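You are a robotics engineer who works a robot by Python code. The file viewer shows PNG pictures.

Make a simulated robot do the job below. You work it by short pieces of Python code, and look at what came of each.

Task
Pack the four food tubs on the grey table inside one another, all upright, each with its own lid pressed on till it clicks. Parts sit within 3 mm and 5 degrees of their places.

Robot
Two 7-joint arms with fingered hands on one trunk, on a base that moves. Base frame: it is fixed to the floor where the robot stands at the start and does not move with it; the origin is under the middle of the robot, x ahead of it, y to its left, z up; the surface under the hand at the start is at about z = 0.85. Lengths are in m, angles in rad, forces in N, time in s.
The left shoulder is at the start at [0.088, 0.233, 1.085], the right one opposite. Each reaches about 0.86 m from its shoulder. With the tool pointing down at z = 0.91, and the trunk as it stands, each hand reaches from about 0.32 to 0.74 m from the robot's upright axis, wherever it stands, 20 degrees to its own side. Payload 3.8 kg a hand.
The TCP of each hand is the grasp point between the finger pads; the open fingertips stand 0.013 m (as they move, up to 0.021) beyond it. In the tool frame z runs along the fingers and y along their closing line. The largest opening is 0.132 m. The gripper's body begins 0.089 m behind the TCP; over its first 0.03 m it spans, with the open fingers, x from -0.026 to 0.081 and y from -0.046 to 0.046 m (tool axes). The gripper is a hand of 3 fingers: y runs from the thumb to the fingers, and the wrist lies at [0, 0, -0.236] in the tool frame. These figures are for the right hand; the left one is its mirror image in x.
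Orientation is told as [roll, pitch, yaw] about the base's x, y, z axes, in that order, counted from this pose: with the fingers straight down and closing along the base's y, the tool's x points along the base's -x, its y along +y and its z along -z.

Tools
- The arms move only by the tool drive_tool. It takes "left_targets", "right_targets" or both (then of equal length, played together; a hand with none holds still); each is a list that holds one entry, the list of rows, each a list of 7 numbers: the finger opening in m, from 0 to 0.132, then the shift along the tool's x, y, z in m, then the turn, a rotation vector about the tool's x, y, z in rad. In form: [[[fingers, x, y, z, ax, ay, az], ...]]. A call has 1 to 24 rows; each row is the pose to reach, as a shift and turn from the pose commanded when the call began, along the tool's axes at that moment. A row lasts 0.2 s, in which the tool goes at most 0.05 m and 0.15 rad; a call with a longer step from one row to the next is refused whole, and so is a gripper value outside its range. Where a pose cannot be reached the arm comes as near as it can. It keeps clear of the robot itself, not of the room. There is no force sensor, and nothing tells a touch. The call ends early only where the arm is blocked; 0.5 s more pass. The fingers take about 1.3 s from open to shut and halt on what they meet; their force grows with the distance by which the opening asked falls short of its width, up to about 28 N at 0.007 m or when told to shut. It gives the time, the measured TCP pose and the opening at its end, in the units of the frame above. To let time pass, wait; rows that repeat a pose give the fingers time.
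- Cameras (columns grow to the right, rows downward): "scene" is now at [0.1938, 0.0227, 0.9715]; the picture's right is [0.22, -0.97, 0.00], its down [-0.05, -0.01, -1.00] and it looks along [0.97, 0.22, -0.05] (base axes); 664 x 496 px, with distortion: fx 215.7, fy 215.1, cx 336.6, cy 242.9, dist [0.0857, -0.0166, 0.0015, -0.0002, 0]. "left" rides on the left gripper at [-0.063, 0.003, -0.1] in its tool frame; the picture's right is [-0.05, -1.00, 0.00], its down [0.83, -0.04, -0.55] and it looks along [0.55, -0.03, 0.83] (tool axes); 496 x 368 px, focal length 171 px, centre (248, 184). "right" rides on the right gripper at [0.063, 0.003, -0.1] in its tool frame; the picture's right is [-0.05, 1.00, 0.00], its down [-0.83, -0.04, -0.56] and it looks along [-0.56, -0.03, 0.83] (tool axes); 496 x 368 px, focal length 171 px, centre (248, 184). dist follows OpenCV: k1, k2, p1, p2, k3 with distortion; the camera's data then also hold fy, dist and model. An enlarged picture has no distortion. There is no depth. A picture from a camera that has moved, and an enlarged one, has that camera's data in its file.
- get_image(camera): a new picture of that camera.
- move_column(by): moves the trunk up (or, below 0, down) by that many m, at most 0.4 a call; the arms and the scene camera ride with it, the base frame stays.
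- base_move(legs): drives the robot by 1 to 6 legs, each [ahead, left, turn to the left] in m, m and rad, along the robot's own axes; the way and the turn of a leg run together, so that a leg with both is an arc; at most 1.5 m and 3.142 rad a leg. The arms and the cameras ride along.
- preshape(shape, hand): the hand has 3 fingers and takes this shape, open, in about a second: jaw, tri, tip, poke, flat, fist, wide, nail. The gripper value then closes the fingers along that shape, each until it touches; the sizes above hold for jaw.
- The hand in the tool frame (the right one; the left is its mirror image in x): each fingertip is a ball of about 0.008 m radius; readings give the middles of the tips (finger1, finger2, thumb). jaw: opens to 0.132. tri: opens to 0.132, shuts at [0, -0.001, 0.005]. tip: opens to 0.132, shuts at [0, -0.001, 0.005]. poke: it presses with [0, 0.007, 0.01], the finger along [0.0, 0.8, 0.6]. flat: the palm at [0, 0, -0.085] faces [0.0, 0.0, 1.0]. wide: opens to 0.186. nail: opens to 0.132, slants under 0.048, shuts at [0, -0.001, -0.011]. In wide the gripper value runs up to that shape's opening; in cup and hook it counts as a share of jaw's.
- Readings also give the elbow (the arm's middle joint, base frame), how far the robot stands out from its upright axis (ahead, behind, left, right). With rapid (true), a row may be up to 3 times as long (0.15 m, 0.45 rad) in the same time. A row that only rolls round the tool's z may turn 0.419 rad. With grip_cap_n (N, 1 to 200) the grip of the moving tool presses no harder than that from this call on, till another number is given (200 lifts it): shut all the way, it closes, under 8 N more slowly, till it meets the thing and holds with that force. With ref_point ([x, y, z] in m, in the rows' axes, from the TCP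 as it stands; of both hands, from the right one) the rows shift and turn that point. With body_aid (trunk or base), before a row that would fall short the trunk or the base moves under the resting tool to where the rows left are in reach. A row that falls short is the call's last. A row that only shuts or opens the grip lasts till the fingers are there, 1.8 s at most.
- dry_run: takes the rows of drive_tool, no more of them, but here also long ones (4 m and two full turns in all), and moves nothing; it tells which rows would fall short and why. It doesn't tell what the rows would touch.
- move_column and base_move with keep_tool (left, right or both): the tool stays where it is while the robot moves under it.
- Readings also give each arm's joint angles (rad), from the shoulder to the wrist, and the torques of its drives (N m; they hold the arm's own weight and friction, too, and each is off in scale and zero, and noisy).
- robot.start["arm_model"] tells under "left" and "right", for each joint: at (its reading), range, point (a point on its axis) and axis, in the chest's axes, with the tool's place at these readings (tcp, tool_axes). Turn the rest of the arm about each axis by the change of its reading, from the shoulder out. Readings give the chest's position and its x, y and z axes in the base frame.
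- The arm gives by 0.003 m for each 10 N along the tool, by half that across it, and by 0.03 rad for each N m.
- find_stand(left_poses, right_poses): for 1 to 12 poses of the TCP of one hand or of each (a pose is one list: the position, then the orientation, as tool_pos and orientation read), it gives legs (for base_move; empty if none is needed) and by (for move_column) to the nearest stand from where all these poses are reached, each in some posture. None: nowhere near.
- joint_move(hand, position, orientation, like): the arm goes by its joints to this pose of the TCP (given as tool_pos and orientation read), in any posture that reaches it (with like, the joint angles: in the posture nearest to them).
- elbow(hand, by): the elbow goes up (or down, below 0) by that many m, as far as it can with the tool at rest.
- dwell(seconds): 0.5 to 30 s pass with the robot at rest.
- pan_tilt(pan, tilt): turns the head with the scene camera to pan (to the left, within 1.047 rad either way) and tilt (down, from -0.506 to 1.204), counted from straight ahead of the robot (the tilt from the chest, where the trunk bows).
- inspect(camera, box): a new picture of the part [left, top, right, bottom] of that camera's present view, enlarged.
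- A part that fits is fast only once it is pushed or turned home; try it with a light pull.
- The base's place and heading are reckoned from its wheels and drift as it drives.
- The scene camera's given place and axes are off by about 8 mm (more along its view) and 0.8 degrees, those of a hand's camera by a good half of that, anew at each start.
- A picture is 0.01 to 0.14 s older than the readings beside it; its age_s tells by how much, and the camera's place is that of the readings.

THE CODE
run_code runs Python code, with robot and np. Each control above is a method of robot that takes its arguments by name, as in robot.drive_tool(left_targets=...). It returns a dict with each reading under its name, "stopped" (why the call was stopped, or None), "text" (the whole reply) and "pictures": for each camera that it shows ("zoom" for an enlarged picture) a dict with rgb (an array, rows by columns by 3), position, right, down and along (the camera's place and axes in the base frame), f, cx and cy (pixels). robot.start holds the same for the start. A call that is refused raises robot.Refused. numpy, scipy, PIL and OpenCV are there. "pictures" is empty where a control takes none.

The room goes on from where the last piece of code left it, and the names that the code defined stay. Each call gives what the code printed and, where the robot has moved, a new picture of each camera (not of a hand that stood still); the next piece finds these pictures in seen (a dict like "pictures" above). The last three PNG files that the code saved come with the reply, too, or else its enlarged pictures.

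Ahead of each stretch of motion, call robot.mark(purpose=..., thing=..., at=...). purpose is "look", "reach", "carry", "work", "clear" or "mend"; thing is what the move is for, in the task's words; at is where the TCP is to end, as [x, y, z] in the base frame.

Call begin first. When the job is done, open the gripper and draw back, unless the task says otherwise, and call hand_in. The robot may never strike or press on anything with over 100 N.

Request:
begin()

```text
The code runs in /workdir/runs/start0.
t: 0.0
left_tool_pos: [0.422, 0.2815, 1.0973]
left_orientation: [-0.001, -0.001, 0.0]
left_finger_gap: 0.132
left_shape: jaw
left_fingertips: [[-0.0122, 0.0743, 0.0055], [0.0122, 0.0741, 0.0051], [0.0006, -0.0748, 0.0043]]
left_joint angles: [2.178, 1.52, -1.005, 1.861, -1.079, 2.011, -0.578]
left_joint torques: [9.47, 1.63, 5.82, -1.66, 0.06, 0.02, -0.03]
left_elbow: [0.2575, 0.4883, 1.1914]
right_tool_pos: [0.3698, -0.044, 0.9869]
right_orientation: [0.003, -0.002, 0.0]
right_finger_gap: 0.1319
right_shape: jaw
right_fingertips: [[0.0116, 0.0739, 0.0049], [-0.0115, 0.0743, 0.0054], [0.0007, -0.0749, 0.0047]]
right_joint angles: [1.977, 0.787, -0.853, 2.072, 1.845, -1.929, 0.211]
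right_joint torques: [20.04, 3.74, 4.34, -0.17, -0.12, -0.04, 0.02]
right_elbow: [0.3973, -0.3201, 1.1106]
trunk travel left (down, up): [-0.375, 0.107]
robot x, y, heading: [0.0024, -0.0034, -0.0]
stands out: [0.509, 0.28, 0.557, 0.387]
chest position: [0.0393, 0.0003, 1.075]
chest axes: [[0.8929, 0.0, -0.4503], [0.0, 1.0, 0.0], [0.4503, 0.0, 0.8929]]
head pan, tilt: [0.225, 0.047]
at 0 s; pictures: scene, right, left
```

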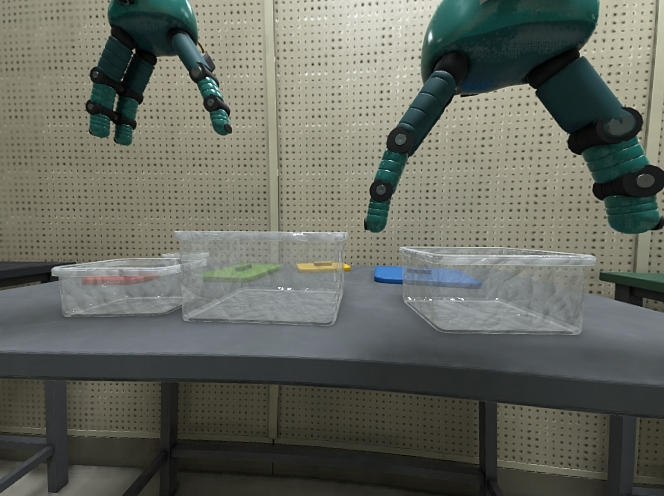

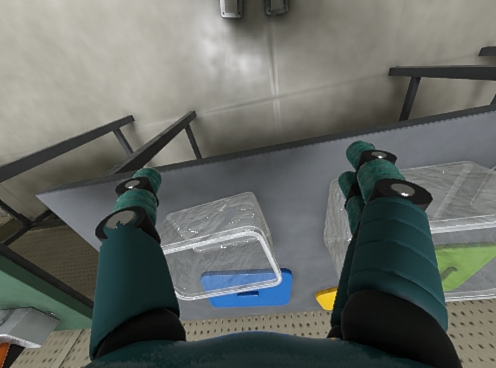

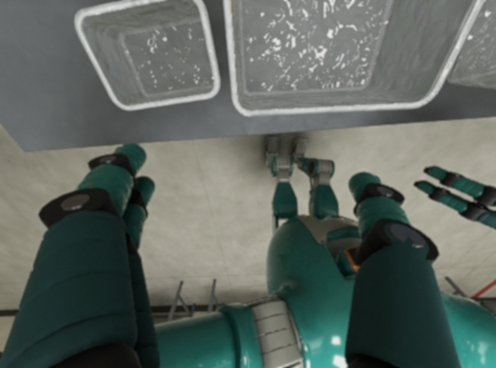

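```python
s=robot.start
print(s.keys())
for k,v in s.items():
    if k not in('pictures','text'): print(k,v)
for c,p in s['pictures'].items():
    print(c,{k:(v if k!='rgb' else v.shape) for k,v in p.items()})
import os; print(os.getcwd(), os.listdir('.'))
r=robot.inspect(camera='scene',box=[30,200,360,350])
print(r['text']); print({k:(v if k!='rgb' else v.shape) for k,v in r['pictures']['zoom'].items()})
r2=robot.inspect(camera='scene',box=[330,200,660,350])
```

```text
dict_keys(['stopped', 'text', 't', 'left_tool_pos', 'left_orientation', 'left_finger_gap', 'left_shape', 'left_fingertips', 'left_joint angles', 'left_joint torques', 'left_elbow', 'right_tool_pos', 'right_orientation', 'right_finger_gap', 'right_shape', 'right_fingertips', 'right_joint angles', 'right_joint torques', 'right_elbow', 'trunk travel left (down, up)', 'robot x, y, heading', 'stands out', 'chest position', 'chest axes', 'head pan, tilt', 'pictures', 'arm_model'])
stopped None
t 0.0
left_tool_pos [0.422, 0.2815, 1.0973]
left_orientation [-0.001, -0.001, 0.0]
left_finger_gap 0.132
left_shape jaw
left_fingertips [[-0.0122, 0.0743, 0.0055], [0.0122, 0.0741, 0.0051], [0.0006, -0.0748, 0.0043]]
left_joint angles [2.178, 1.52, -1.005, 1.861, -1.079, 2.011, -0.578]
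left_joint torques [9.47, 1.63, 5.82, -1.66, 0.06, 0.02, -0.03]
left_elbow [0.2575, 0.4883, 1.1914]
right_tool_pos [0.3698, -0.044, 0.9869]
right_orientation [0.003, -0.002, 0.0]
right_finger_gap 0.1319
right_shape jaw
right_fingertips [[0.0116, 0.0739, 0.0049], [-0.0115, 0.0743, 0.0054], [0.0007, -0.0749, 0.0047]]
right_joint angles [1.977, 0.787, -0.853, 2.072, 1.845, -1.929, 0.211]
right_joint torques [20.04, 3.74, 4.34, -0.17, -0.12, -0.04, 0.02]
right_elbow [0.3973, -0.3201, 1.1106]
trunk travel left (down, up) [-0.375, 0.107]
robot x, y, heading [0.0024, -0.0034, -0.0]
stands out [0.509, 0.28, 0.557, 0.387]
chest position [0.0393, 0.0003, 1.075]
chest axes [[0.8929, 0.0, -0.4503], [0.0, 1.0, 0.0], [0.4503, 0.0, 0.8929]]
head pan, tilt [0.225, 0.047]
arm_model {'left': {'at': [2.17852, 1.52036, -1.00479, 1.85982, -1.07896, 2.00992, -0.5777], 'range': [[-1.15192, 2.96706], [-0.40143, 2.56563], [-2.56563, 2.56563], [0.03491, 2.51327], [-2.86234, 2.86234], [-2.00713, 2.00713], [-3.00197, 3.00197]], 'point': [[0.02, 0.1739, 0.0], [0.0367, 0.2334, 0.0306], [0.064, 0.3146, 0.0756], [0.1378, 0.488, 0.2032], [0.1725, 0.4351, 0.2803], [0.2231, 0.2818, 0.4023], [0.2479, 0.2818, 0.3532]], 'axis': [[0.0, -0.9553, -0.2955], [-0.5709, -0.2426, 0.7843], [-0.2819, -0.8393, -0.4649], [0.8954, -0.0561, -0.4417], [-0.25, 0.7575, -0.6031], [0.7476, 0.5468, 0.377], [-0.4507, 0.0007, 0.8927]], 'slides': [False, False, False, False, False, False, False], 'tcp': [0.3296, 0.2817, 0.1913], 'tool_axes': [[-0.8927, -0.0008, -0.4507], [-0.0004, 1.0, -0.001], [0.4507, -0.0007, -0.8927]]}, 'right': {'at': [1.97746, 0.78802, -0.85329, 2.07153, 1.84464, -1.92876, 0.21031], 'range': [[-1.15192, 2.96706], [-0.40143, 2.56563], [-2.56563, 2.56563], [0.03491, 2.51327], [-2.86234, 2.86234], [-2.00713, 2.00713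], [-3.00197, 3.00197]], 'point': [[0.02, -0.1739, 0.0], [0.0387, -0.2345, 0.0272], [0.1172, -0.2678, 0.0729], [0.3022, -0.3203, 0.1947], [0.2924, -0.2299, 0.2355], [0.2251, -0.0445, 0.2808], [0.2499, -0.0445, 0.2318]], 'axis': [[0.0, -0.9553, 0.2955], [0.3956, -0.2714, -0.8774], [0.8112, -0.3446, 0.4724], [-0.5812, -0.3863, 0.7163], [-0.333, 0.916, 0.2239], [0.8721, 0.2089, 0.4426], [0.4526, -0.0001, -0.8917]], 'slides': [False, False, False, False, False, False, False], 'tcp': [0.332, -0.0445, 0.0701], 'tool_axes': [[-0.8917, -0.0001, -0.4526], [0.0, 1.0, -0.0001], [0.4526, -0.0001, -0.8917]]}}
scene {'position': array([0.1938, 0.0227, 0.9715]), 'right': array([ 0.2235, -0.9747,  0.    ]), 'down': array([-0.0459, -0.0105, -0.9989]), 'along': array([ 0.9736,  0.2232, -0.0471]), 'f': 215.7, 'cx': 336.6, 'cy': 242.9, 'fy': 215.1, 'dist': array([ 0.0857, -0.0166,  0.0015, -0.0002,  0.    ]), 'model': 'radial', 'age_s': 0.034, 'rgb': (496, 664, 3)}
right {'position': array([ 0.3063, -0.0422,  1.0872]), 'right': array([ 0.0537,  0.9986, -0.    ]), 'down': array([ 0.8288, -0.0446,  0.5578]), 'along': array([ 0.557 , -0.0299, -0.83  ]), 'f': 170.6, 'cx': 248.0, 'cy': 184.0, 'age_s': 0.029, 'rgb': (368, 496, 3)}
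left {'position': array([0.4838, 0.2843, 1.1984]), 'right': array([ 0.0527, -0.9986,  0.0012]), 'down': array([-0.8306, -0.0432,  0.5553]), 'along': array([-0.5545, -0.0304, -0.8316]), 'f': 170.6, 'cx': 248.0, 'cy': 184.0, 'age_s': 0.041, 'rgb': (368, 496, 3)}
/workdir/runs/start0 ['now.json', '.link', '.new', '.mark', '.shown', 'printed.txt', 'pics']
2.20 times; it has an f, cx and cy of its own
{'position': array([0.1938, 0.0227, 0.9715]), 'right': array([ 0.2235, -0.9747,  0.    ]), 'down': array([-0.0459, -0.0105, -0.9989]), 'along': array([ 0.9736,  0.2232, -0.0471]), 'f': 473.5, 'cx': 612.7, 'cy': 180.7, 'age_s': 0.034, 'rgb': (498, 664, 3)}
at 0 s; pictures: 002_zoom.png, 003_zoom.png
```

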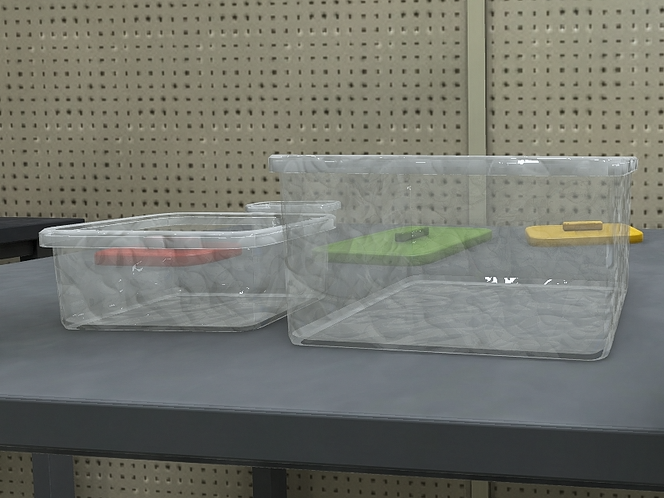

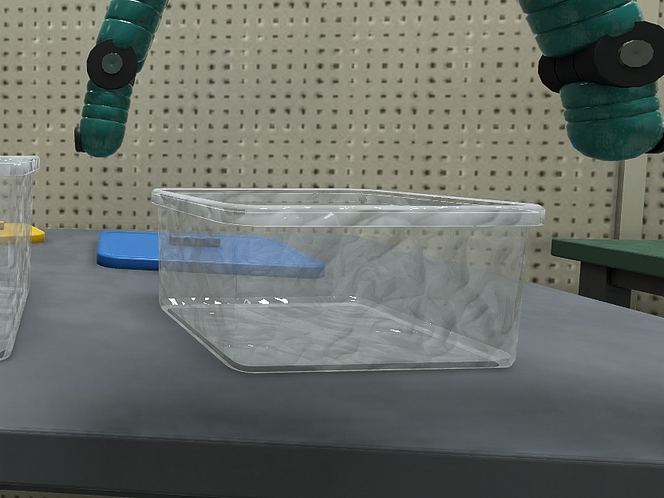

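```python
from PIL import Image
import cv2, pickle
P0=robot.start['pictures']
def save(p,name,scale=2):
    im=Image.fromarray(p['rgb']); im=im.resize((im.width*scale,im.height*scale),Image.BICUBIC); im.save(name)
a=robot.inspect(camera='right',box=[130,130,496,330])
b=robot.inspect(camera='left',box=[60,0,496,160])
c=robot.inspect(camera='scene',box=[150,230,400,300])
print(os.listdir('pics'))
```

```text
['001_scene.png', '001_right.png', '004_zoom.png', '000_scene.png', '003_zoom.json', '005_zoom.png', '000_left.json', '001_right.json', '000_left.png', '002_zoom.json', '000_scene.json', '000_right.png', '001_left.png', '001_left.json', '006_zoom.json', '006_zoom.png', '004_zoom.json', '003_zoom.png', '002_zoom.png', '005_zoom.json', '001_scene.json', '000_right.json']
at 0 s; pictures: 004_zoom.png, 005_zoom.png, 006_zoom.png
```

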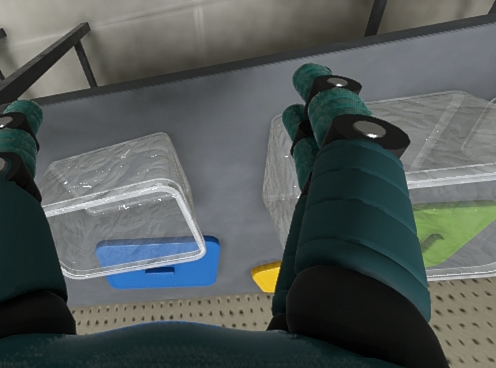

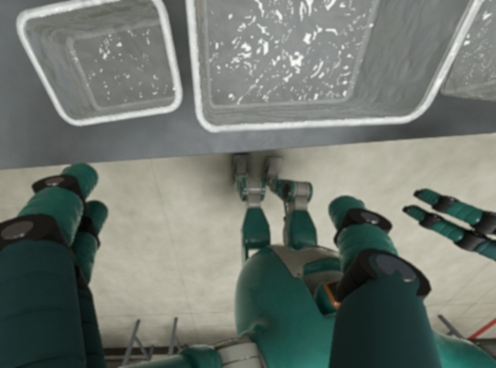

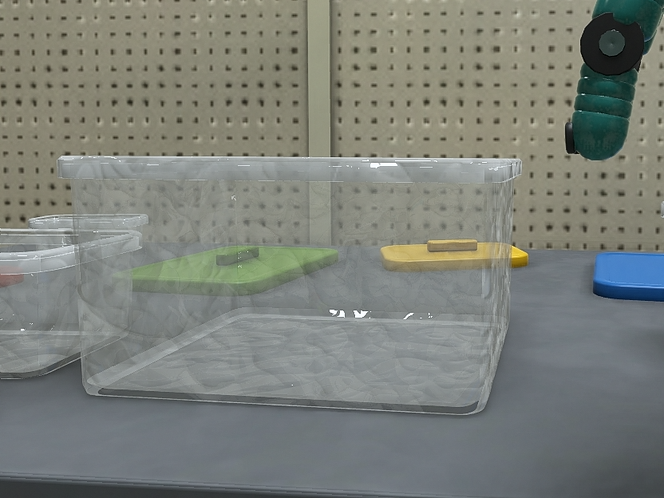

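```python
robot.mark(purpose="look",thing="tubs and lids",at=[0.37,-0.044,1.09])
r=robot.move_column(by=0.105)
print(r['text'])
r=robot.pan_tilt(pan=0.2,tilt=0.35)
print(r['text'])
for c,p in r['pictures'].items():
    print(c,{k:(v if k!='rgb' else v.shape) for k,v in p.items()})
```

```text
t: 1.9
left_tool_pos: [0.4243, 0.2826, 1.1998]
left_orientation: [0.002, 0.003, -0.002]
left_finger_gap: 0.132
left_shape: jaw
left_fingertips: [[-0.0122, 0.0743, 0.0055], [0.0122, 0.0741, 0.0051], [0.0006, -0.0748, 0.0043]]
left_joint angles: [1.765, 1.299, -0.969, 1.655, -1.22, 2.009, -0.703]
left_joint torques: [11.87, 4.86, 6.44, -0.6, 0.12, 0.08, 0.02]
left_elbow: [0.2294, 0.4675, 1.3019]
right_tool_pos: [0.3705, -0.0455, 1.0898]
right_orientation: [-0.004, 0.002, 0.001]
right_finger_gap: 0.1319
right_shape: jaw
right_fingertips: [[0.0116, 0.0739, 0.0049], [-0.0115, 0.0743, 0.0054], [0.0007, -0.0749, 0.0047]]
right_joint angles: [1.642, 0.695, -0.902, 1.878, 1.742, -1.906, -0.009]
right_joint torques: [21.59, 5.03, 4.94, 1.06, 0.01, -0.18, 0.11]
right_elbow: [0.3369, -0.322, 1.2277]
trunk travel left (down, up): [-0.48, 0.002]
robot x, y, heading: [0.0025, -0.0034, -0.0]
stands out: [0.511, 0.28, 0.537, 0.388]
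chest position: [-0.0146, 0.0006, 1.1821]
chest axes: [[0.9911, -0.0001, -0.1329], [0.0001, 1.0, -0.0001], [0.1329, 0.0001, 0.9911]]
head pan, tilt: [0.225, 0.047]
t: 3.1
left_tool_pos: [0.4209, 0.2826, 1.2014]
left_orientation: [0.002, -0.003, -0.001]
left_finger_gap: 0.132
left_shape: jaw
left_fingertips: [[-0.0122, 0.0743, 0.0055], [0.0122, 0.0741, 0.0051], [0.0006, -0.0748, 0.0043]]
left_joint angles: [1.766, 1.302, -0.969, 1.658, -1.218, 2.009, -0.702]
left_joint torques: [12.01, 3.83, 6.72, -1.28, 0.04, 0.03, -0.03]
left_elbow: [0.2309, 0.4685, 1.2971]
right_tool_pos: [0.3702, -0.045, 1.0917]
right_orientation: [-0.003, -0.003, 0.0]
right_finger_gap: 0.1319
right_shape: jaw
right_fingertips: [[0.0116, 0.0739, 0.0049], [-0.0115, 0.0743, 0.0054], [0.0007, -0.0749, 0.0047]]
right_joint angles: [1.644, 0.696, -0.902, 1.88, 1.742, -1.908, -0.007]
right_joint torques: [22.04, 4.5, 4.5, 0.54, -0.08, -0.06, 0.08]
right_elbow: [0.3375, -0.3217, 1.2265]
trunk travel left (down, up): [-0.48, 0.002]
robot x, y, heading: [0.0024, -0.0034, -0.0]
stands out: [0.509, 0.28, 0.537, 0.388]
chest position: [-0.0163, -0.0003, 1.183]
chest axes: [[0.9913, 0.0, -0.1313], [0.0, 1.0, 0.0], [0.1313, 0.0, 0.9913]]
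head pan, tilt: [0.201, 0.351]
at 3 s; pictures: scene, right, left
```

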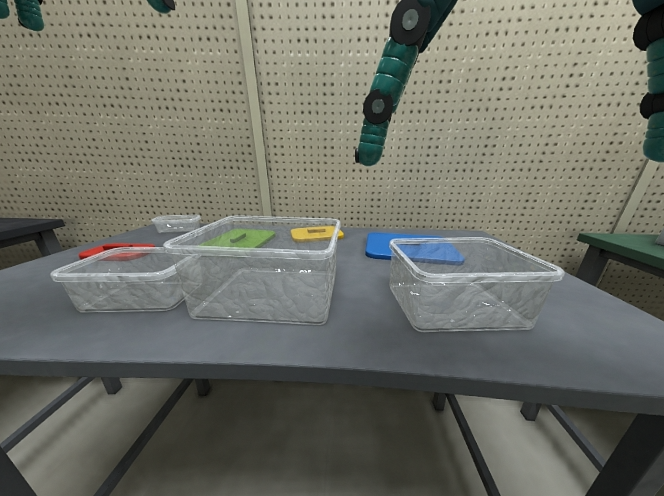

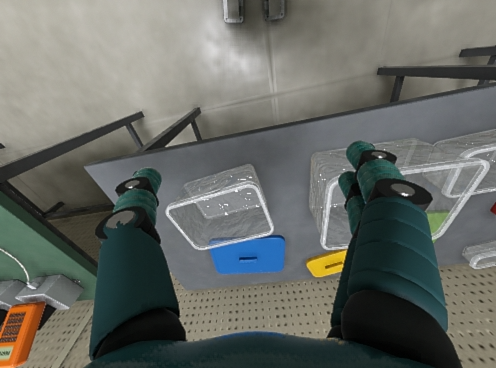

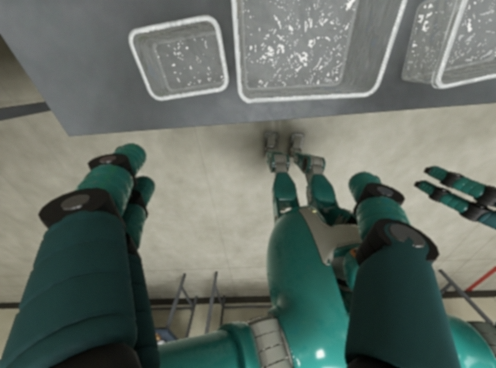

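```python
P1={k:v for k,v in seen.items()}
for c,p in P1.items():
    print(c,{k:(v if k!='rgb' else v.shape) for k,v in p.items()})
Z={}
Z['C1']=robot.inspect(camera='scene',box=[40,195,220,330])['pictures']['zoom']
Z['A1']=robot.inspect(camera='scene',box=[155,190,355,340])['pictures']['zoom']
Z['B1']=robot.inspect(camera='scene',box=[355,190,575,355])['pictures']['zoom']
for k,p in Z.items(): print(k,{k:(v if k!='rgb' else v.shape) for k,v in p.items()})
```

```text
scene {'position': array([0.2091, 0.0205, 1.0781]), 'right': array([ 0.1997, -0.9799,  0.    ]), 'down': array([-0.3362, -0.0685, -0.9393]), 'along': array([ 0.9204,  0.1876, -0.3431]), 'f': 215.7, 'cx': 336.6, 'cy': 242.9, 'fy': 215.1, 'dist': array([ 0.0857, -0.0166,  0.0015, -0.0002,  0.    ]), 'model': 'radial', 'age_s': 0.025, 'rgb': (496, 664, 3)}
right {'position': array([ 0.3059, -0.0412,  1.1923]), 'right': array([ 0.0543,  0.9985, -0.0032]), 'down': array([ 0.8296, -0.0433,  0.5567]), 'along': array([ 0.5557, -0.0329, -0.8307]), 'f': 170.6, 'cx': 248.0, 'cy': 184.0, 'age_s': 0.02, 'rgb': (368, 496, 3)}
left {'position': array([0.4831, 0.2847, 1.3033]), 'right': array([ 5.220e-02, -9.987e-01, -8.000e-04]), 'down': array([-0.8316, -0.0439,  0.5537]), 'along': array([-0.553 , -0.0283, -0.8327]), 'f': 170.6, 'cx': 248.0, 'cy': 184.0, 'age_s': 0.033, 'rgb': (368, 496, 3)}
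C1 {'position': array([0.2091, 0.0205, 1.0781]), 'right': array([ 0.1997, -0.9799,  0.    ]), 'down': array([-0.3362, -0.0685, -0.9393]), 'along': array([ 0.9204,  0.1876, -0.3431]), 'f': 819.1, 'cx': 1060.1, 'cy': 178.0, 'age_s': 0.025, 'rgb': (498, 664, 3)}
A1 {'position': array([0.2091, 0.0205, 1.0781]), 'right': array([ 0.1997, -0.9799,  0.    ]), 'down': array([-0.3362, -0.0685, -0.9393]), 'along': array([ 0.9204,  0.1876, -0.3431]), 'f': 723.9, 'cx': 591.4, 'cy': 177.0, 'age_s': 0.025, 'rgb': (498, 664, 3)}
B1 {'position': array([0.2091, 0.0205, 1.0781]), 'right': array([ 0.1997, -0.9799,  0.    ]), 'down': array([-0.3362, -0.0685, -0.9393]), 'along': array([ 0.9204,  0.1876, -0.3431]), 'f': 660.9, 'cx': -36.1, 'cy': 161.6, 'age_s': 0.025, 'rgb': (498, 664, 3)}
at 3 s; pictures: 010_zoom.png, 011_zoom.png, 012_zoom.png
```

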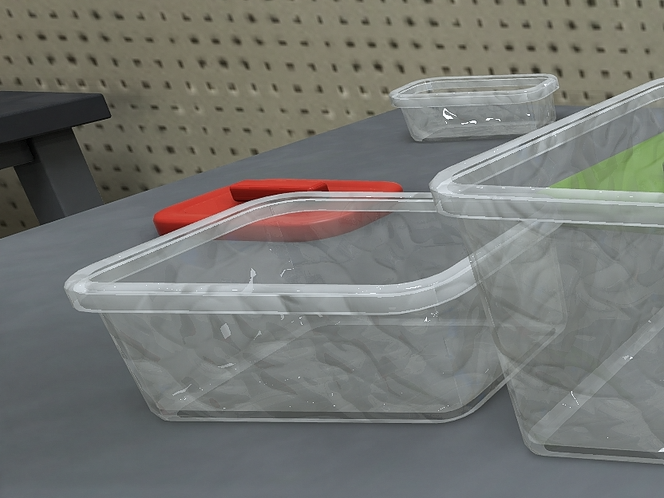

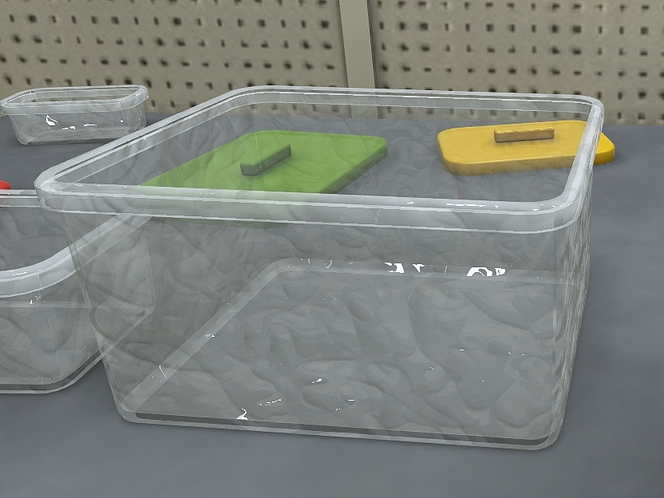

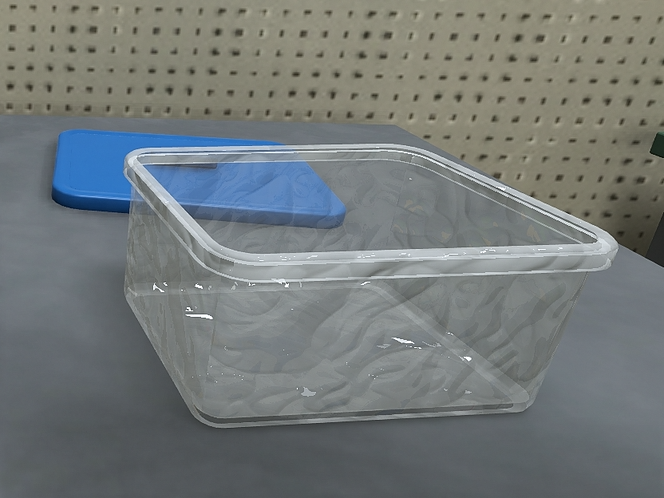

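```python
from scipy.spatial.transform import Rotation as Rot
from scipy.optimize import least_squares
np.set_printoptions(precision=4,suppress=True)
def camR(p): return np.array([p['right'],p['down'],p['along']],float)
def ray(p,u,v):
    fx=p['f']; fy=p.get('fy',fx)
    if p.get('dist') is not None:
        K=np.array([[fx,0,p['cx']],[0,fy,p['cy']],[0,0,1.]])
        x,y=cv2.undistortPointsIter(np.array([[[u,v]]],float),K,np.array(p['dist'],float),None,None,(cv2.TERM_CRITERIA_COUNT|cv2.TERM_CRITERIA_EPS,100,1e-10))[0,0]
    else: x,y=(u-p['cx'])/fx,(v-p['cy'])/fy
    d=camR(p).T@np.array([x,y,1.]); return d/np.linalg.norm(d)
def onz(p,u,v,z):
    d=ray(p,u,v); o=np.array(p['position']); return o+d*(z-o[2])/d[2]
def proj(p,X):
    X=np.atleast_2d(X); c=(X-np.array(p['position']))@camR(p).T
    x=c[:,0]/c[:,2]; y=c[:,1]/c[:,2]
    if p.get('dist') is not None:
        k1,k2,p1,p2,k3=p['dist']; r2=x*x+y*y; s=1+k1*r2+k2*r2*r2+k3*r2**3
        x,y=x*s+2*p1*x*y+p2*(r2+2*x*x), y*s+p1*(r2+2*y*y)+2*p2*x*y
    return np.stack([p['f']*x+p['cx'],p.get('fy',p['f'])*y+p['cy']],1)
def tri(obs):
    A=np.zeros((3,3));b=np.zeros(3)
    for p,u,v in obs:
        d=ray(p,u,v);M=np.eye(3)-np.outer(d,d);A+=M;b+=M@np.array(p['position'])
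    X=np.linalg.solve(A,b); return X,[np.round(proj(p,X)[0]-[u,v],1) for p,u,v in obs]
S0,S1=P0['scene'],P1['scene']
print('A bottom near right',tri([(S0,332,325),(S1,324,323)]))
print('B bottom near left',tri([(S0,442,332),(S1,418,331)]))
print('B bottom near right',tri([(S0,580,333),(S1,532,328)]))
print('C bottom near left',tri([(S0,65,316),(S1,78,311)]))
print('table corner L', tri([(P0['left'],23,151),(P1['left'],69,135)]))
print('table corner R', tri([(P0['right'],35,194),(P1['right'],84,166)]))
for z in (0.85,):
  for n,uv in dict(D=(178,232),red=(118,252),green=(238,242),yellow=(317,236),blue=(412,252),A1=(324,323),A2=(192,319),B1=(418,331),B2=(532,328),C1=(78,311),C2=(172,310)).items(): print(n,onz(S1,*uv,z))
```

```text
A bottom near right (array([0.472 , 0.0933, 0.8477]), [array([-0.4, -0. ]), array([0.3, 0. ])])
B bottom near left (array([ 0.4826, -0.0433,  0.8497]), [array([-0.,  0.]), array([ 0., -0.])])
B bottom near right (array([ 0.5273, -0.2013,  0.8502]), [array([0.1, 0. ]), array([-0.1, -0. ])])
C bottom near left (array([0.4335, 0.4845, 0.8494]), [array([-1. ,  0.1]), array([ 0.9, -0.2])])
table corner L (array([0.3222, 0.7353, 0.8708]), [array([0.1, 0.1]), array([-0.1, -0.1])])
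table corner R (array([ 0.4666, -0.4229,  0.8499]), [array([-0.,  0.]), array([-0., -0.])])
D [0.821  0.7006 0.85  ]
red [0.6406 0.6927 0.85  ]
green [0.7691 0.4434 0.85  ]
yellow [0.8745 0.2237 0.85  ]
blue [ 0.7912 -0.0716  0.85  ]
A1 [0.4693 0.093  0.85  ]
A2 [0.443  0.2946 0.85  ]
B1 [ 0.4822 -0.0432  0.85  ]
B2 [ 0.5276 -0.2016  0.85  ]
C1 [0.4323 0.4839 0.85  ]
C2 [0.4567 0.3435 0.85  ]
at 3 s; pictures: none, as the robot has not moved
```

```python
def topdown(p,z,x0=0.3,x1=1.15,y0=-0.45,y1=0.95,res=0.0015):
    xs=np.arange(x1,x0,-res); ys=np.arange(y1,y0,-res)
    X,Y=np.meshgrid(xs,ys,indexing='ij'); P=np.stack([X.ravel(),Y.ravel(),np.full(X.size,z)],1)
    uv=proj(p,P).astype(np.float32); c=(P-p['position'])@camR(p)[2]; uv[c<0.01]=-100
    im=cv2.remap(np.ascontiguousarray(p['rgb']),uv[:,0].reshape(X.shape),uv[:,1].reshape(X.shape),cv2.INTER_CUBIC)
    for x in np.arange(np.ceil(x0*10)/10,x1,0.1):
        r_=int((x1-x)/res); cv2.line(im,(0,r_),(12,r_),(255,255,0),1); cv2.putText(im,'%.1f'%x,(14,r_+4),0,0.4,(255,255,0))
    for y in np.arange(np.ceil(y0*10)/10,y1,0.1):
        c_=int((y1-y)/res); cv2.line(im,(c_,0),(c_,12),(255,255,0),1); cv2.putText(im,'%.1f'%y,(c_-10,24),0,0.4,(255,255,0))
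    return im
Image.fromarray(topdown(S1,0.86)).save('td_scene.png')
Z['D1']=robot.inspect(camera='scene',box=[135,200,215,260])['pictures']['zoom']
Z['R1']=robot.inspect(camera='scene',box=[70,215,170,290])['pictures']['zoom']
Z['G1']=robot.inspect(camera='scene',box=[180,200,290,282])['pictures']['zoom']
Z['Y1']=robot.inspect(camera='scene',box=[265,195,375,277])['pictures']['zoom']
Z['BL1']=robot.inspect(camera='scene',box=[358,205,478,295])['pictures']['zoom']
def grid(ims,cols=2):
    h=max(i.shape[0] for i in ims); w=max(i.shape[1] for i in ims); rows=(len(ims)+cols-1)//cols
    G=np.zeros((rows*h,cols*w,3),np.uint8)
    for k,i in enumerate(ims): G[(k//cols)*h:(k//cols)*h+i.shape[0],(k%cols)*w:(k%cols)*w+i.shape[1]]=i
    return G
Image.fromarray(grid([Z[k]['rgb'] for k in('D1','R1','G1','Y1')])).save('g1.png')
Image.fromarray(Z['BL1']['rgb']).save('g2.png')
```

```text
at 3 s; pictures: td_scene.png, g1.png, g2.png
```

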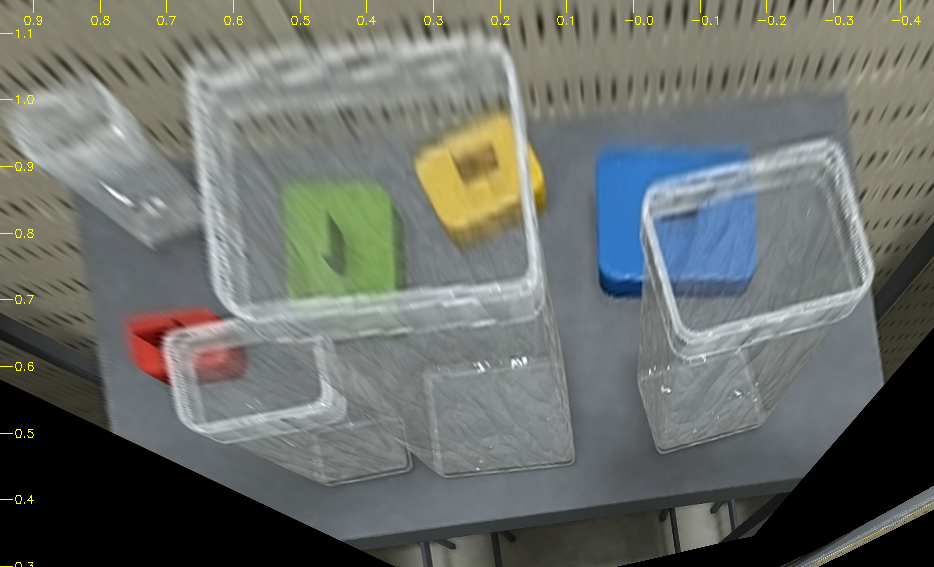

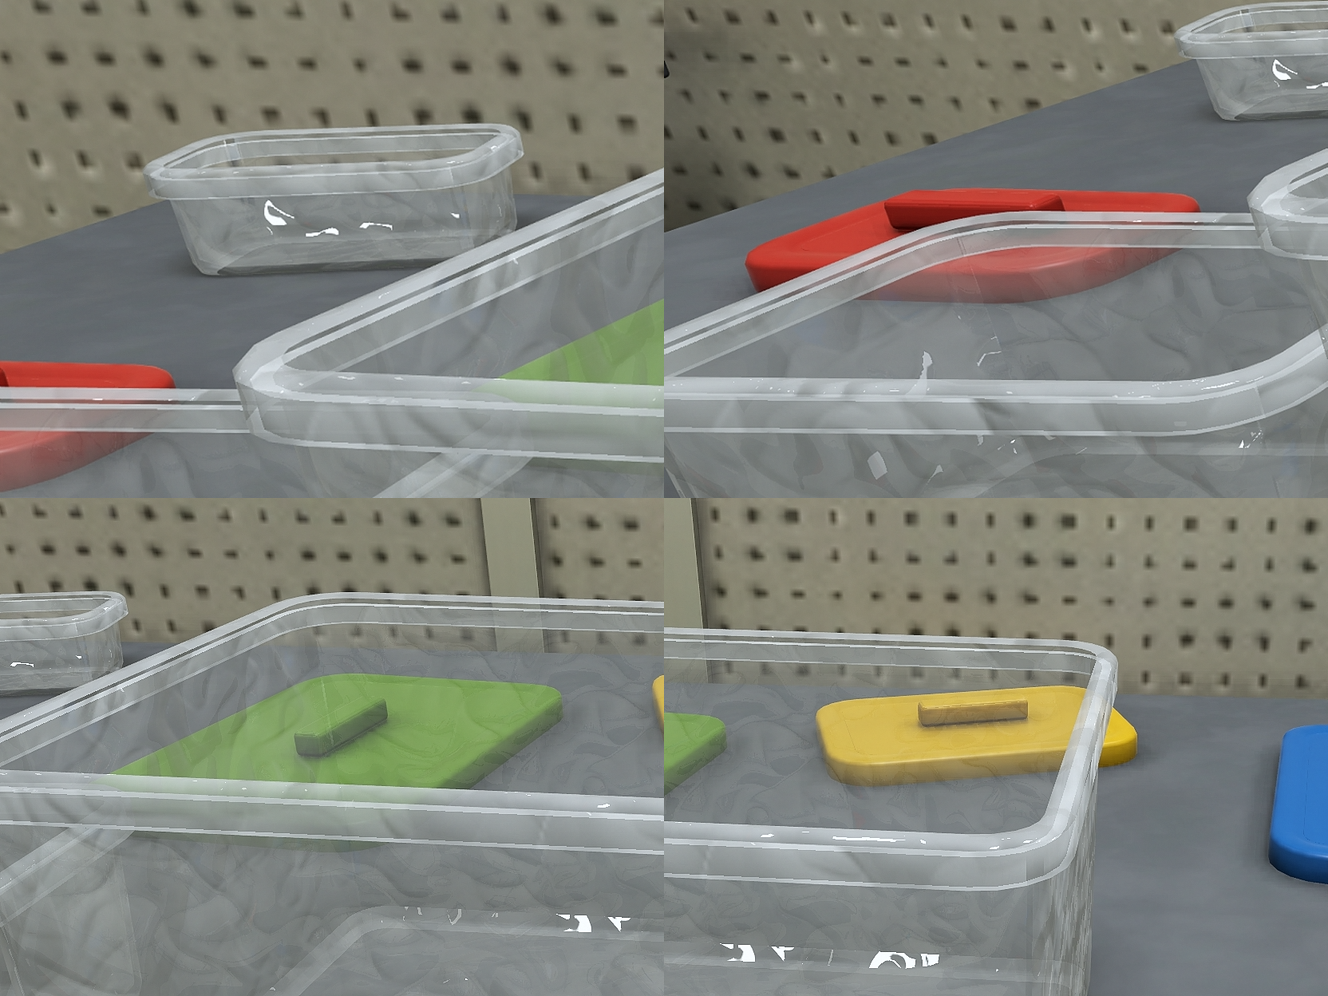

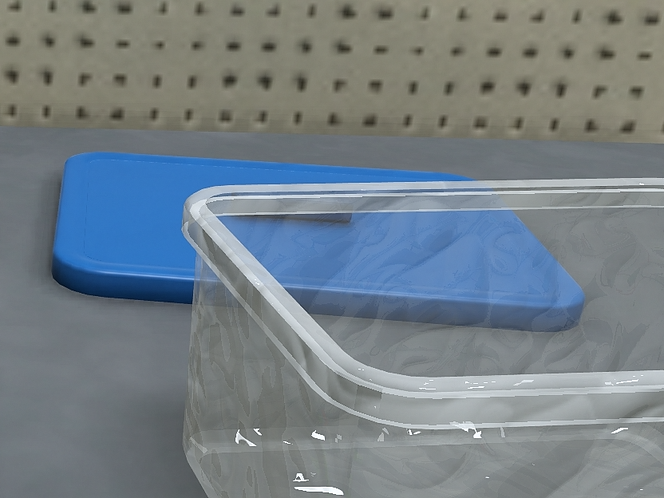

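```python
import json,glob
def loadpic(n):
    d=json.load(open('pics/%s.json'%n)); return d
print(loadpic('002_zoom'))
def rr(cx,cy,yaw,L,W,r,z,n=8):
    pts=[]
    for k,(sx,sy) in enumerate([(1,1),(-1,1),(-1,-1),(1,-1)]):
        for a in np.linspace(0,np.pi/2,n)+k*np.pi/2:
            pts.append([sx*(L/2-r)+r*np.cos(a),sy*(W/2-r)+r*np.sin(a)])
    pts=np.array(pts); c,s=np.cos(yaw),np.sin(yaw)
    return np.stack([cx+c*pts[:,0]-s*pts[:,1],cy+s*pts[:,0]+c*pts[:,1],np.full(len(pts),z)],1)
def dense(P,step=0.003):
    out=[]
    for a,b in zip(P,np.roll(P,-1,0)):
        n=max(1,int(np.linalg.norm(b-a)/step)); out+= [a+(b-a)*t for t in np.arange(n)/n]
    return np.array(out)
def polydist(poly,q):
    a=poly; b=np.roll(poly,-1,0); d=b-a; out=[]
    for x in np.atleast_2d(q):
        t=np.clip(((x-a)*d).sum(1)/((d*d).sum(1)+1e-12),0,1); e=x-(a+t[:,None]*d); n=np.hypot(*e.T); i=np.nanargmin(n)
        out.append(n[i]*np.sign(d[i,0]*e[i,1]-d[i,1]*e[i,0]))
    return np.array(out)
def draw(p,curves,scale=2,cols=[(255,0,0),(0,255,0),(0,255,255),(255,0,255),(255,255,0)]):
    im=cv2.resize(p['rgb'],None,fx=scale,fy=scale,interpolation=cv2.INTER_CUBIC)
    for k,P in enumerate(curves):
        P=dense(P,0.002); c=(P-p['position'])@camR(p)[2]; uv=proj(p,P[c>0.01])
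        for u,v in uv:
            if abs(u)<5000 and abs(v)<5000: cv2.circle(im,(int(round((u+.5)*scale-.5)),int(round((v+.5)*scale-.5))),1,cols[k%len(cols)],-1)
    return im
def npd(d): return {k:(np.array(v) if isinstance(v,list) else v) for k,v in d.items()}
Z0L=dict(P0['scene']); 
z2=npd(loadpic('002_zoom')); z3=npd(loadpic('003_zoom')); z6=npd(loadpic('006_zoom'))
for z_,n in((z2,'002'),(z3,'003'),(z6,'006')): z_['rgb']=np.array(Image.open('pics/%s_zoom.png'%n).convert('RGB'))
def fitrr(obs,x0,fix={}):
    names=['cx','cy','yaw','L','W','r','z']; free=[i for i,n in enumerate(names) if n not in fix]
    x0=np.array(x0,float)
    for n,v in fix.items(): x0[names.index(n)]=v
    def full(v): x=x0.copy(); x[free]=v; return x
    def f(v):
        P=rr(*full(v)); return np.concatenate([polydist(proj(p,P),np.array(q,float)) for p,q in obs])
    s=least_squares(f,x0[free],x_scale=0.01,loss='soft_l1'); print(np.round(full(s.x),4),'yaw deg %.1f'%np.degrees(full(s.x)[2]),'rms %.2f'%np.sqrt(np.mean(s.fun**2))); return full(s.x)
A=fitrr([(Z['A1'],[(35,182),(50,169),(120,137),(200,102),(240,87),(300,87),(450,90),(570,94),(597,99),(604,112),(592,160),(577,198),(550,210),(400,207),(200,200),(60,194)]),(z6,[(60,156),(200,156),(400,157),(520,159)])],[0.53,0.2,1.7,0.23,0.18,0.02,0.97])
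B=fitrr([(Z['B1'],[(125,160),(135,149),(250,146),(390,144),(420,149),(520,195),(605,232),(617,245),(600,253),(450,258),(290,264),(230,260),(200,245),(160,200)]),(z3,[(153,191),(200,188),(350,189),(450,197),(545,207)])],[0.56,-0.1,1.87,0.2,0.15,0.02,0.945])
C=fitrr([(Z['C1'],[(65,285),(80,269),(160,236),(240,203),(290,192),(400,193),(90,294),(250,295),(380,296),(430,288),(470,268)]),(z2,[(40,233),(100,222),(170,212),(260,213),(335,217)])],[0.49,0.43,1.75,0.16,0.12,0.02,0.92])
D=fitrr([(Z['D1'],[(145,170),(160,158),(210,135),(240,129),(400,125),(490,123),(518,130),(505,146),(470,166),(420,173),(300,175),(170,177)]),(z2,[(248,206),(280,201),(335,201)])],[0.82,0.71,1.9,0.13,0.09,0.02,0.895])
Image.fromarray(draw(S1,[rr(*A),rr(*B),rr(*C),rr(*D)])).save('o1.png')
Image.fromarray(grid([draw(P1['left'],[rr(*A),rr(*B),rr(*C),rr(*D)]),draw(P1['right'],[rr(*A),rr(*B),rr(*C),rr(*D)])],1)).save('o2.png')
```

```text
{'position': [0.1938, 0.0227, 0.9715], 'right': [0.2235, -0.9747, 0.0], 'down': [-0.0459, -0.0105, -0.9989], 'along': [0.9736, 0.2232, -0.0471], 'f': 473.5, 'cx': 612.7, 'cy': 180.7, 'age_s': 0.034}
[0.5302 0.2019 1.6854 0.2338 0.1876 0.022  0.9737] yaw deg 96.6 rms 2.08
[ 0.563  -0.1051  1.8424  0.1892  0.1494  0.0213  0.9443] yaw deg 105.6 rms 0.58
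[0.4841 0.4194 1.7534 0.1676 0.1135 0.0163 0.9216] yaw deg 100.5 rms 2.17
[ 0.8292  0.6974  1.8787  0.1308  0.0876 -0.0007  0.8984] yaw deg 107.6 rms 2.73
at 3 s; pictures: o1.png, o2.png
```

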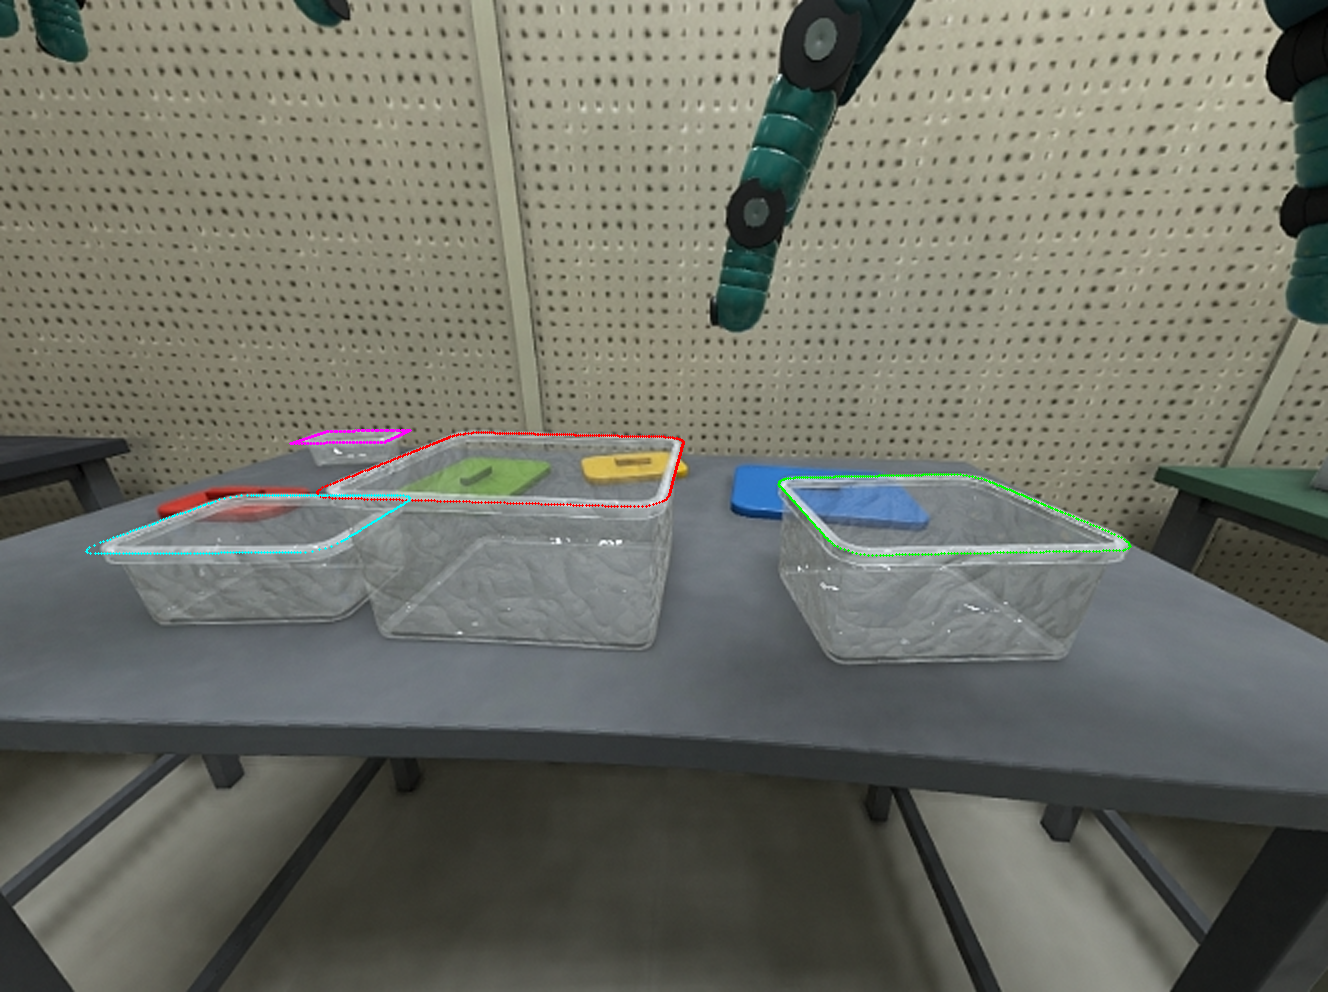

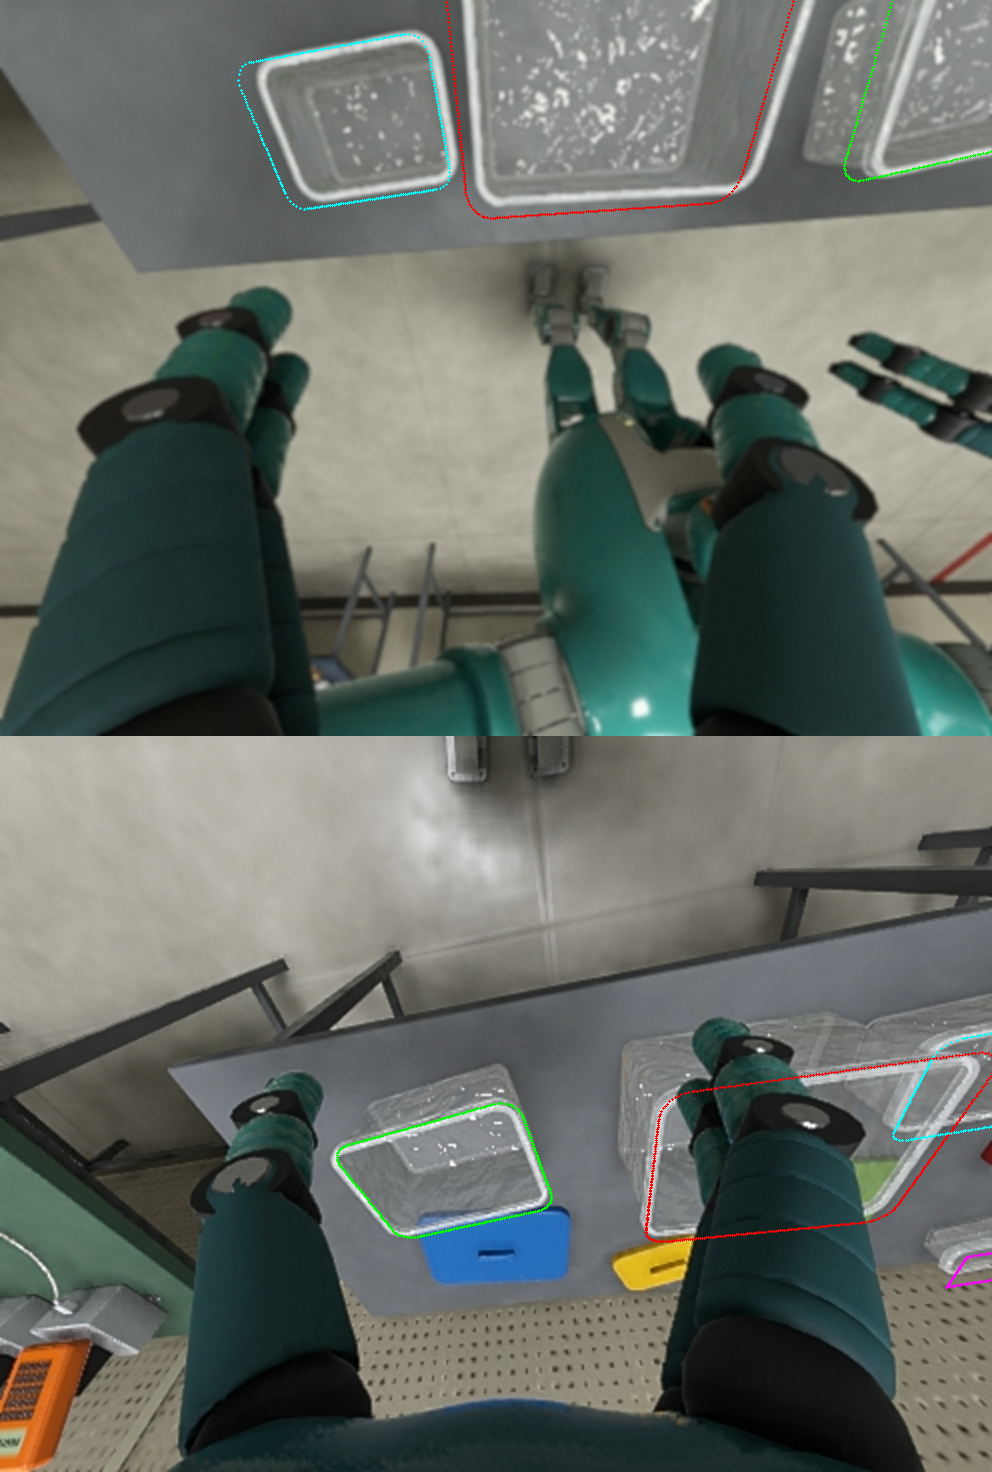

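```python
zl=0.865
BL=fitrr([(Z['BL1'],[(65,160),(90,152),(250,161),(420,170),(470,178),(530,235),(582,293),(560,307),(400,296),(250,286),(90,274),(56,258),(60,205)])],[0.8,-0.07,1.57,0.24,0.19,0.02,zl],fix={'z':zl,'r':0.022})
YL=fitrr([(Z['Y1'],[(153,215),(170,203),(300,195),(415,188),(440,197),(472,228),(455,245),(320,256),(200,264),(170,256)])],[0.87,0.22,2.0,0.16,0.12,0.02,zl],fix={'z':zl,'r':0.02})
GL=fitrr([(Z['G1'],[(110,276),(220,221),(310,180),(345,175),(450,179),(535,183),(561,195),(500,240),(440,280)])],[0.77,0.44,0.1,0.2,0.155,0.02,zl],fix={'z':zl,'r':0.022})
RL=fitrr([(Z['R1'],[(84,255),(110,235),(180,208),(225,194),(350,188),(490,192),(533,202),(450,243),(370,272),(250,272),(120,268)])],[0.63,0.69,1.7,0.13,0.09,0.02,zl],fix={'z':zl,'r':0.018})
def ctr(p,pts,z): 
    P=np.array([onz(p,*q,z) for q in pts]); print(P,np.linalg.norm(P[0]-P[1]),np.degrees(np.arctan2(*(P[1]-P[0])[1::-1])))
ctr(Z['Y1'],[(362,202),(257,207)],0.877); ctr(Z['G1'],[(305,237),(380,202)],0.877); ctr(Z['R1'],[(385,198),(235,195)],0.877)
e=[onz(S1,*q,0.85) for q in[(5,361),(200,364),(400,372),(650,396)]]; print(np.array(e)); print(np.degrees(np.arctan2(*(e[0]-e[3])[1::-1])))
R0=np.diag([-1.,1,-1])
def Rof(o): return Rot.from_euler('xyz',o).as_matrix()@R0
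def oof(R): return Rot.from_matrix(R@R0.T).as_euler('xyz')
print(Rof(robot.start['right_orientation']))
def P_(x,y,z,yaw): return [x,y,z,0,0,yaw]
for name,kw in dict(
  rightall=dict(right_poses=[P_(0.63,0.69,0.875,1.7),P_(0.83,0.70,0.91,1.88),P_(0.484,0.42,0.91,1.75),P_(0.87,0.22,0.875,2.0)]),
  rightneg=dict(right_poses=[P_(0.63,0.69,0.875,1.7-np.pi),P_(0.83,0.70,0.91,1.88-np.pi),P_(0.484,0.42,0.91,1.75-np.pi),P_(0.87,0.22,0.875,2.0-np.pi)]),
  left=dict(left_poses=[P_(0.63,0.69,0.875,1.7-np.pi),P_(0.83,0.70,0.91,1.88-np.pi),P_(0.484,0.42,0.91,1.75-np.pi)]),
  both=dict(left_poses=[P_(0.63,0.69,0.875,1.7-np.pi),P_(0.83,0.70,0.91,1.88-np.pi),P_(0.484,0.42,0.91,1.75-np.pi)],right_poses=[P_(0.87,0.22,0.875,2.0),P_(0.484,0.42,0.93,1.75),P_(0.563,-0.105,0.93,1.84),P_(0.77,0.44,0.875,0.1),P_(0.53,0.2,1.1,1.68),P_(0.8,-0.07,0.875,1.57)]),
  ).items():
    try: print(name,robot.find_stand(**kw)['text'])
    except Exception as ex: print(name,ex)
```

```text
[ 0.8112 -0.062   1.6055  0.2295  0.1881  0.022   0.865 ] yaw deg 92.0 rms 1.01
[0.8753 0.2243 2.0265 0.1662 0.1153 0.02   0.865 ] yaw deg 116.1 rms 1.79
[0.6477 0.424  0.0511 0.4219 0.154  0.022  0.865 ] yaw deg 2.9 rms 0.74
[0.6253 0.6693 1.7132 0.1364 0.0845 0.018  0.865 ] yaw deg 98.2 rms 3.61
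[[0.8801 0.1959 0.877 ]
 [0.8593 0.2493 0.877 ]] 0.05727913073593502 111.26774248214129
[[0.7214 0.4251 0.877 ]
 [0.7775 0.4226 0.877 ]] 0.05615155104139819 -2.5634440203675832
[[0.6325 0.6364 0.877 ]
 [0.6236 0.6967 0.877 ]] 0.06099343718762345 98.40132346648906
[[ 0.3447  0.4486  0.85  ]
 [ 0.3764  0.2205  0.85  ]
 [ 0.4102 -0.0131  0.85  ]
 [ 0.443  -0.2553  0.85  ]]
97.95038877104942
[[-1.    -0.     0.002]
 [ 0.     1.     0.003]
 [-0.002  0.003 -1.   ]]
rightall legs: None
by: None
rightneg legs: None
by: None
left legs: [[0.225, 0.375, 0.0], [0.0, 0.0, -0.262]]
by: 0.0
both legs: None
by: None
at 3 s; pictures: scene
```

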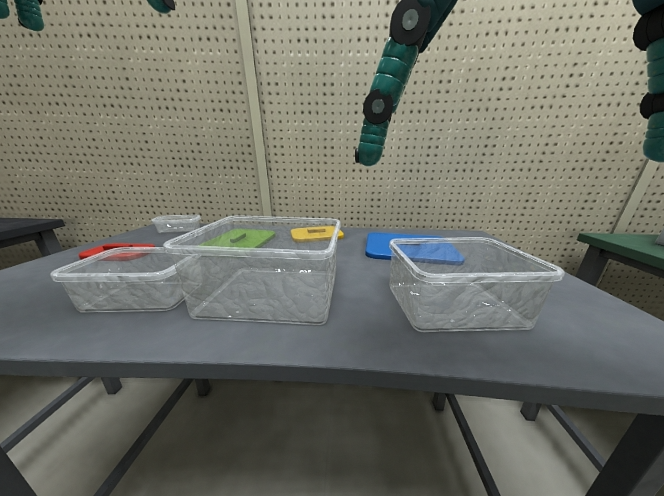

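```python
print('dark table corner',tri([(S0,57,263),(S1,62,220)]))
print('green table corner',tri([(S0,600,274),(S1,579,234)]))
print('wall batten',tri([(S0,270,100),(S1,256,100)]))
print('table far right corner',onz(S1,482,230,0.85),'far left',onz(S1,150,224,0.85), 'left edge',onz(S1,2,270,0.85))
a=robot.inspect(camera='left',box=[220,110,420,368])['pictures']['zoom']
b=robot.inspect(camera='right',box=[0,0,496,180])['pictures']['zoom']
Image.fromarray(grid([cv2.resize(a['rgb'],None,fx=2,fy=2,interpolation=cv2.INTER_CUBIC),cv2.resize(P0['left']['rgb'],None,fx=2,fy=2,interpolation=cv2.INTER_CUBIC)],1)).save('body.png')
print('toe R',onz(P1['right'],233,22,0.0),onz(P1['right'],275,20,0.0))
```

```text
dark table corner (array([0.7622, 1.0943, 0.8747]), [array([10.1, -2.3]), array([-9.2,  2.8])])
green table corner (array([ 1.111 , -0.6381,  0.8371]), [array([0.3, 0. ]), array([-0.3, -0. ])])
wall batten (array([0.4621, 0.1655, 1.14  ]), [array([4.5, 0.7]), array([-5.5, -0.5])])
table far right corner [ 1.0569 -0.3341  0.85  ] far left [0.8878 0.8855 0.85  ] left edge [0.5163 0.8127 0.85  ]
toe R [ 0.0981 -0.111   0.    ] [0.1024 0.1043 0.    ]
at 3 s; pictures: body.png
```

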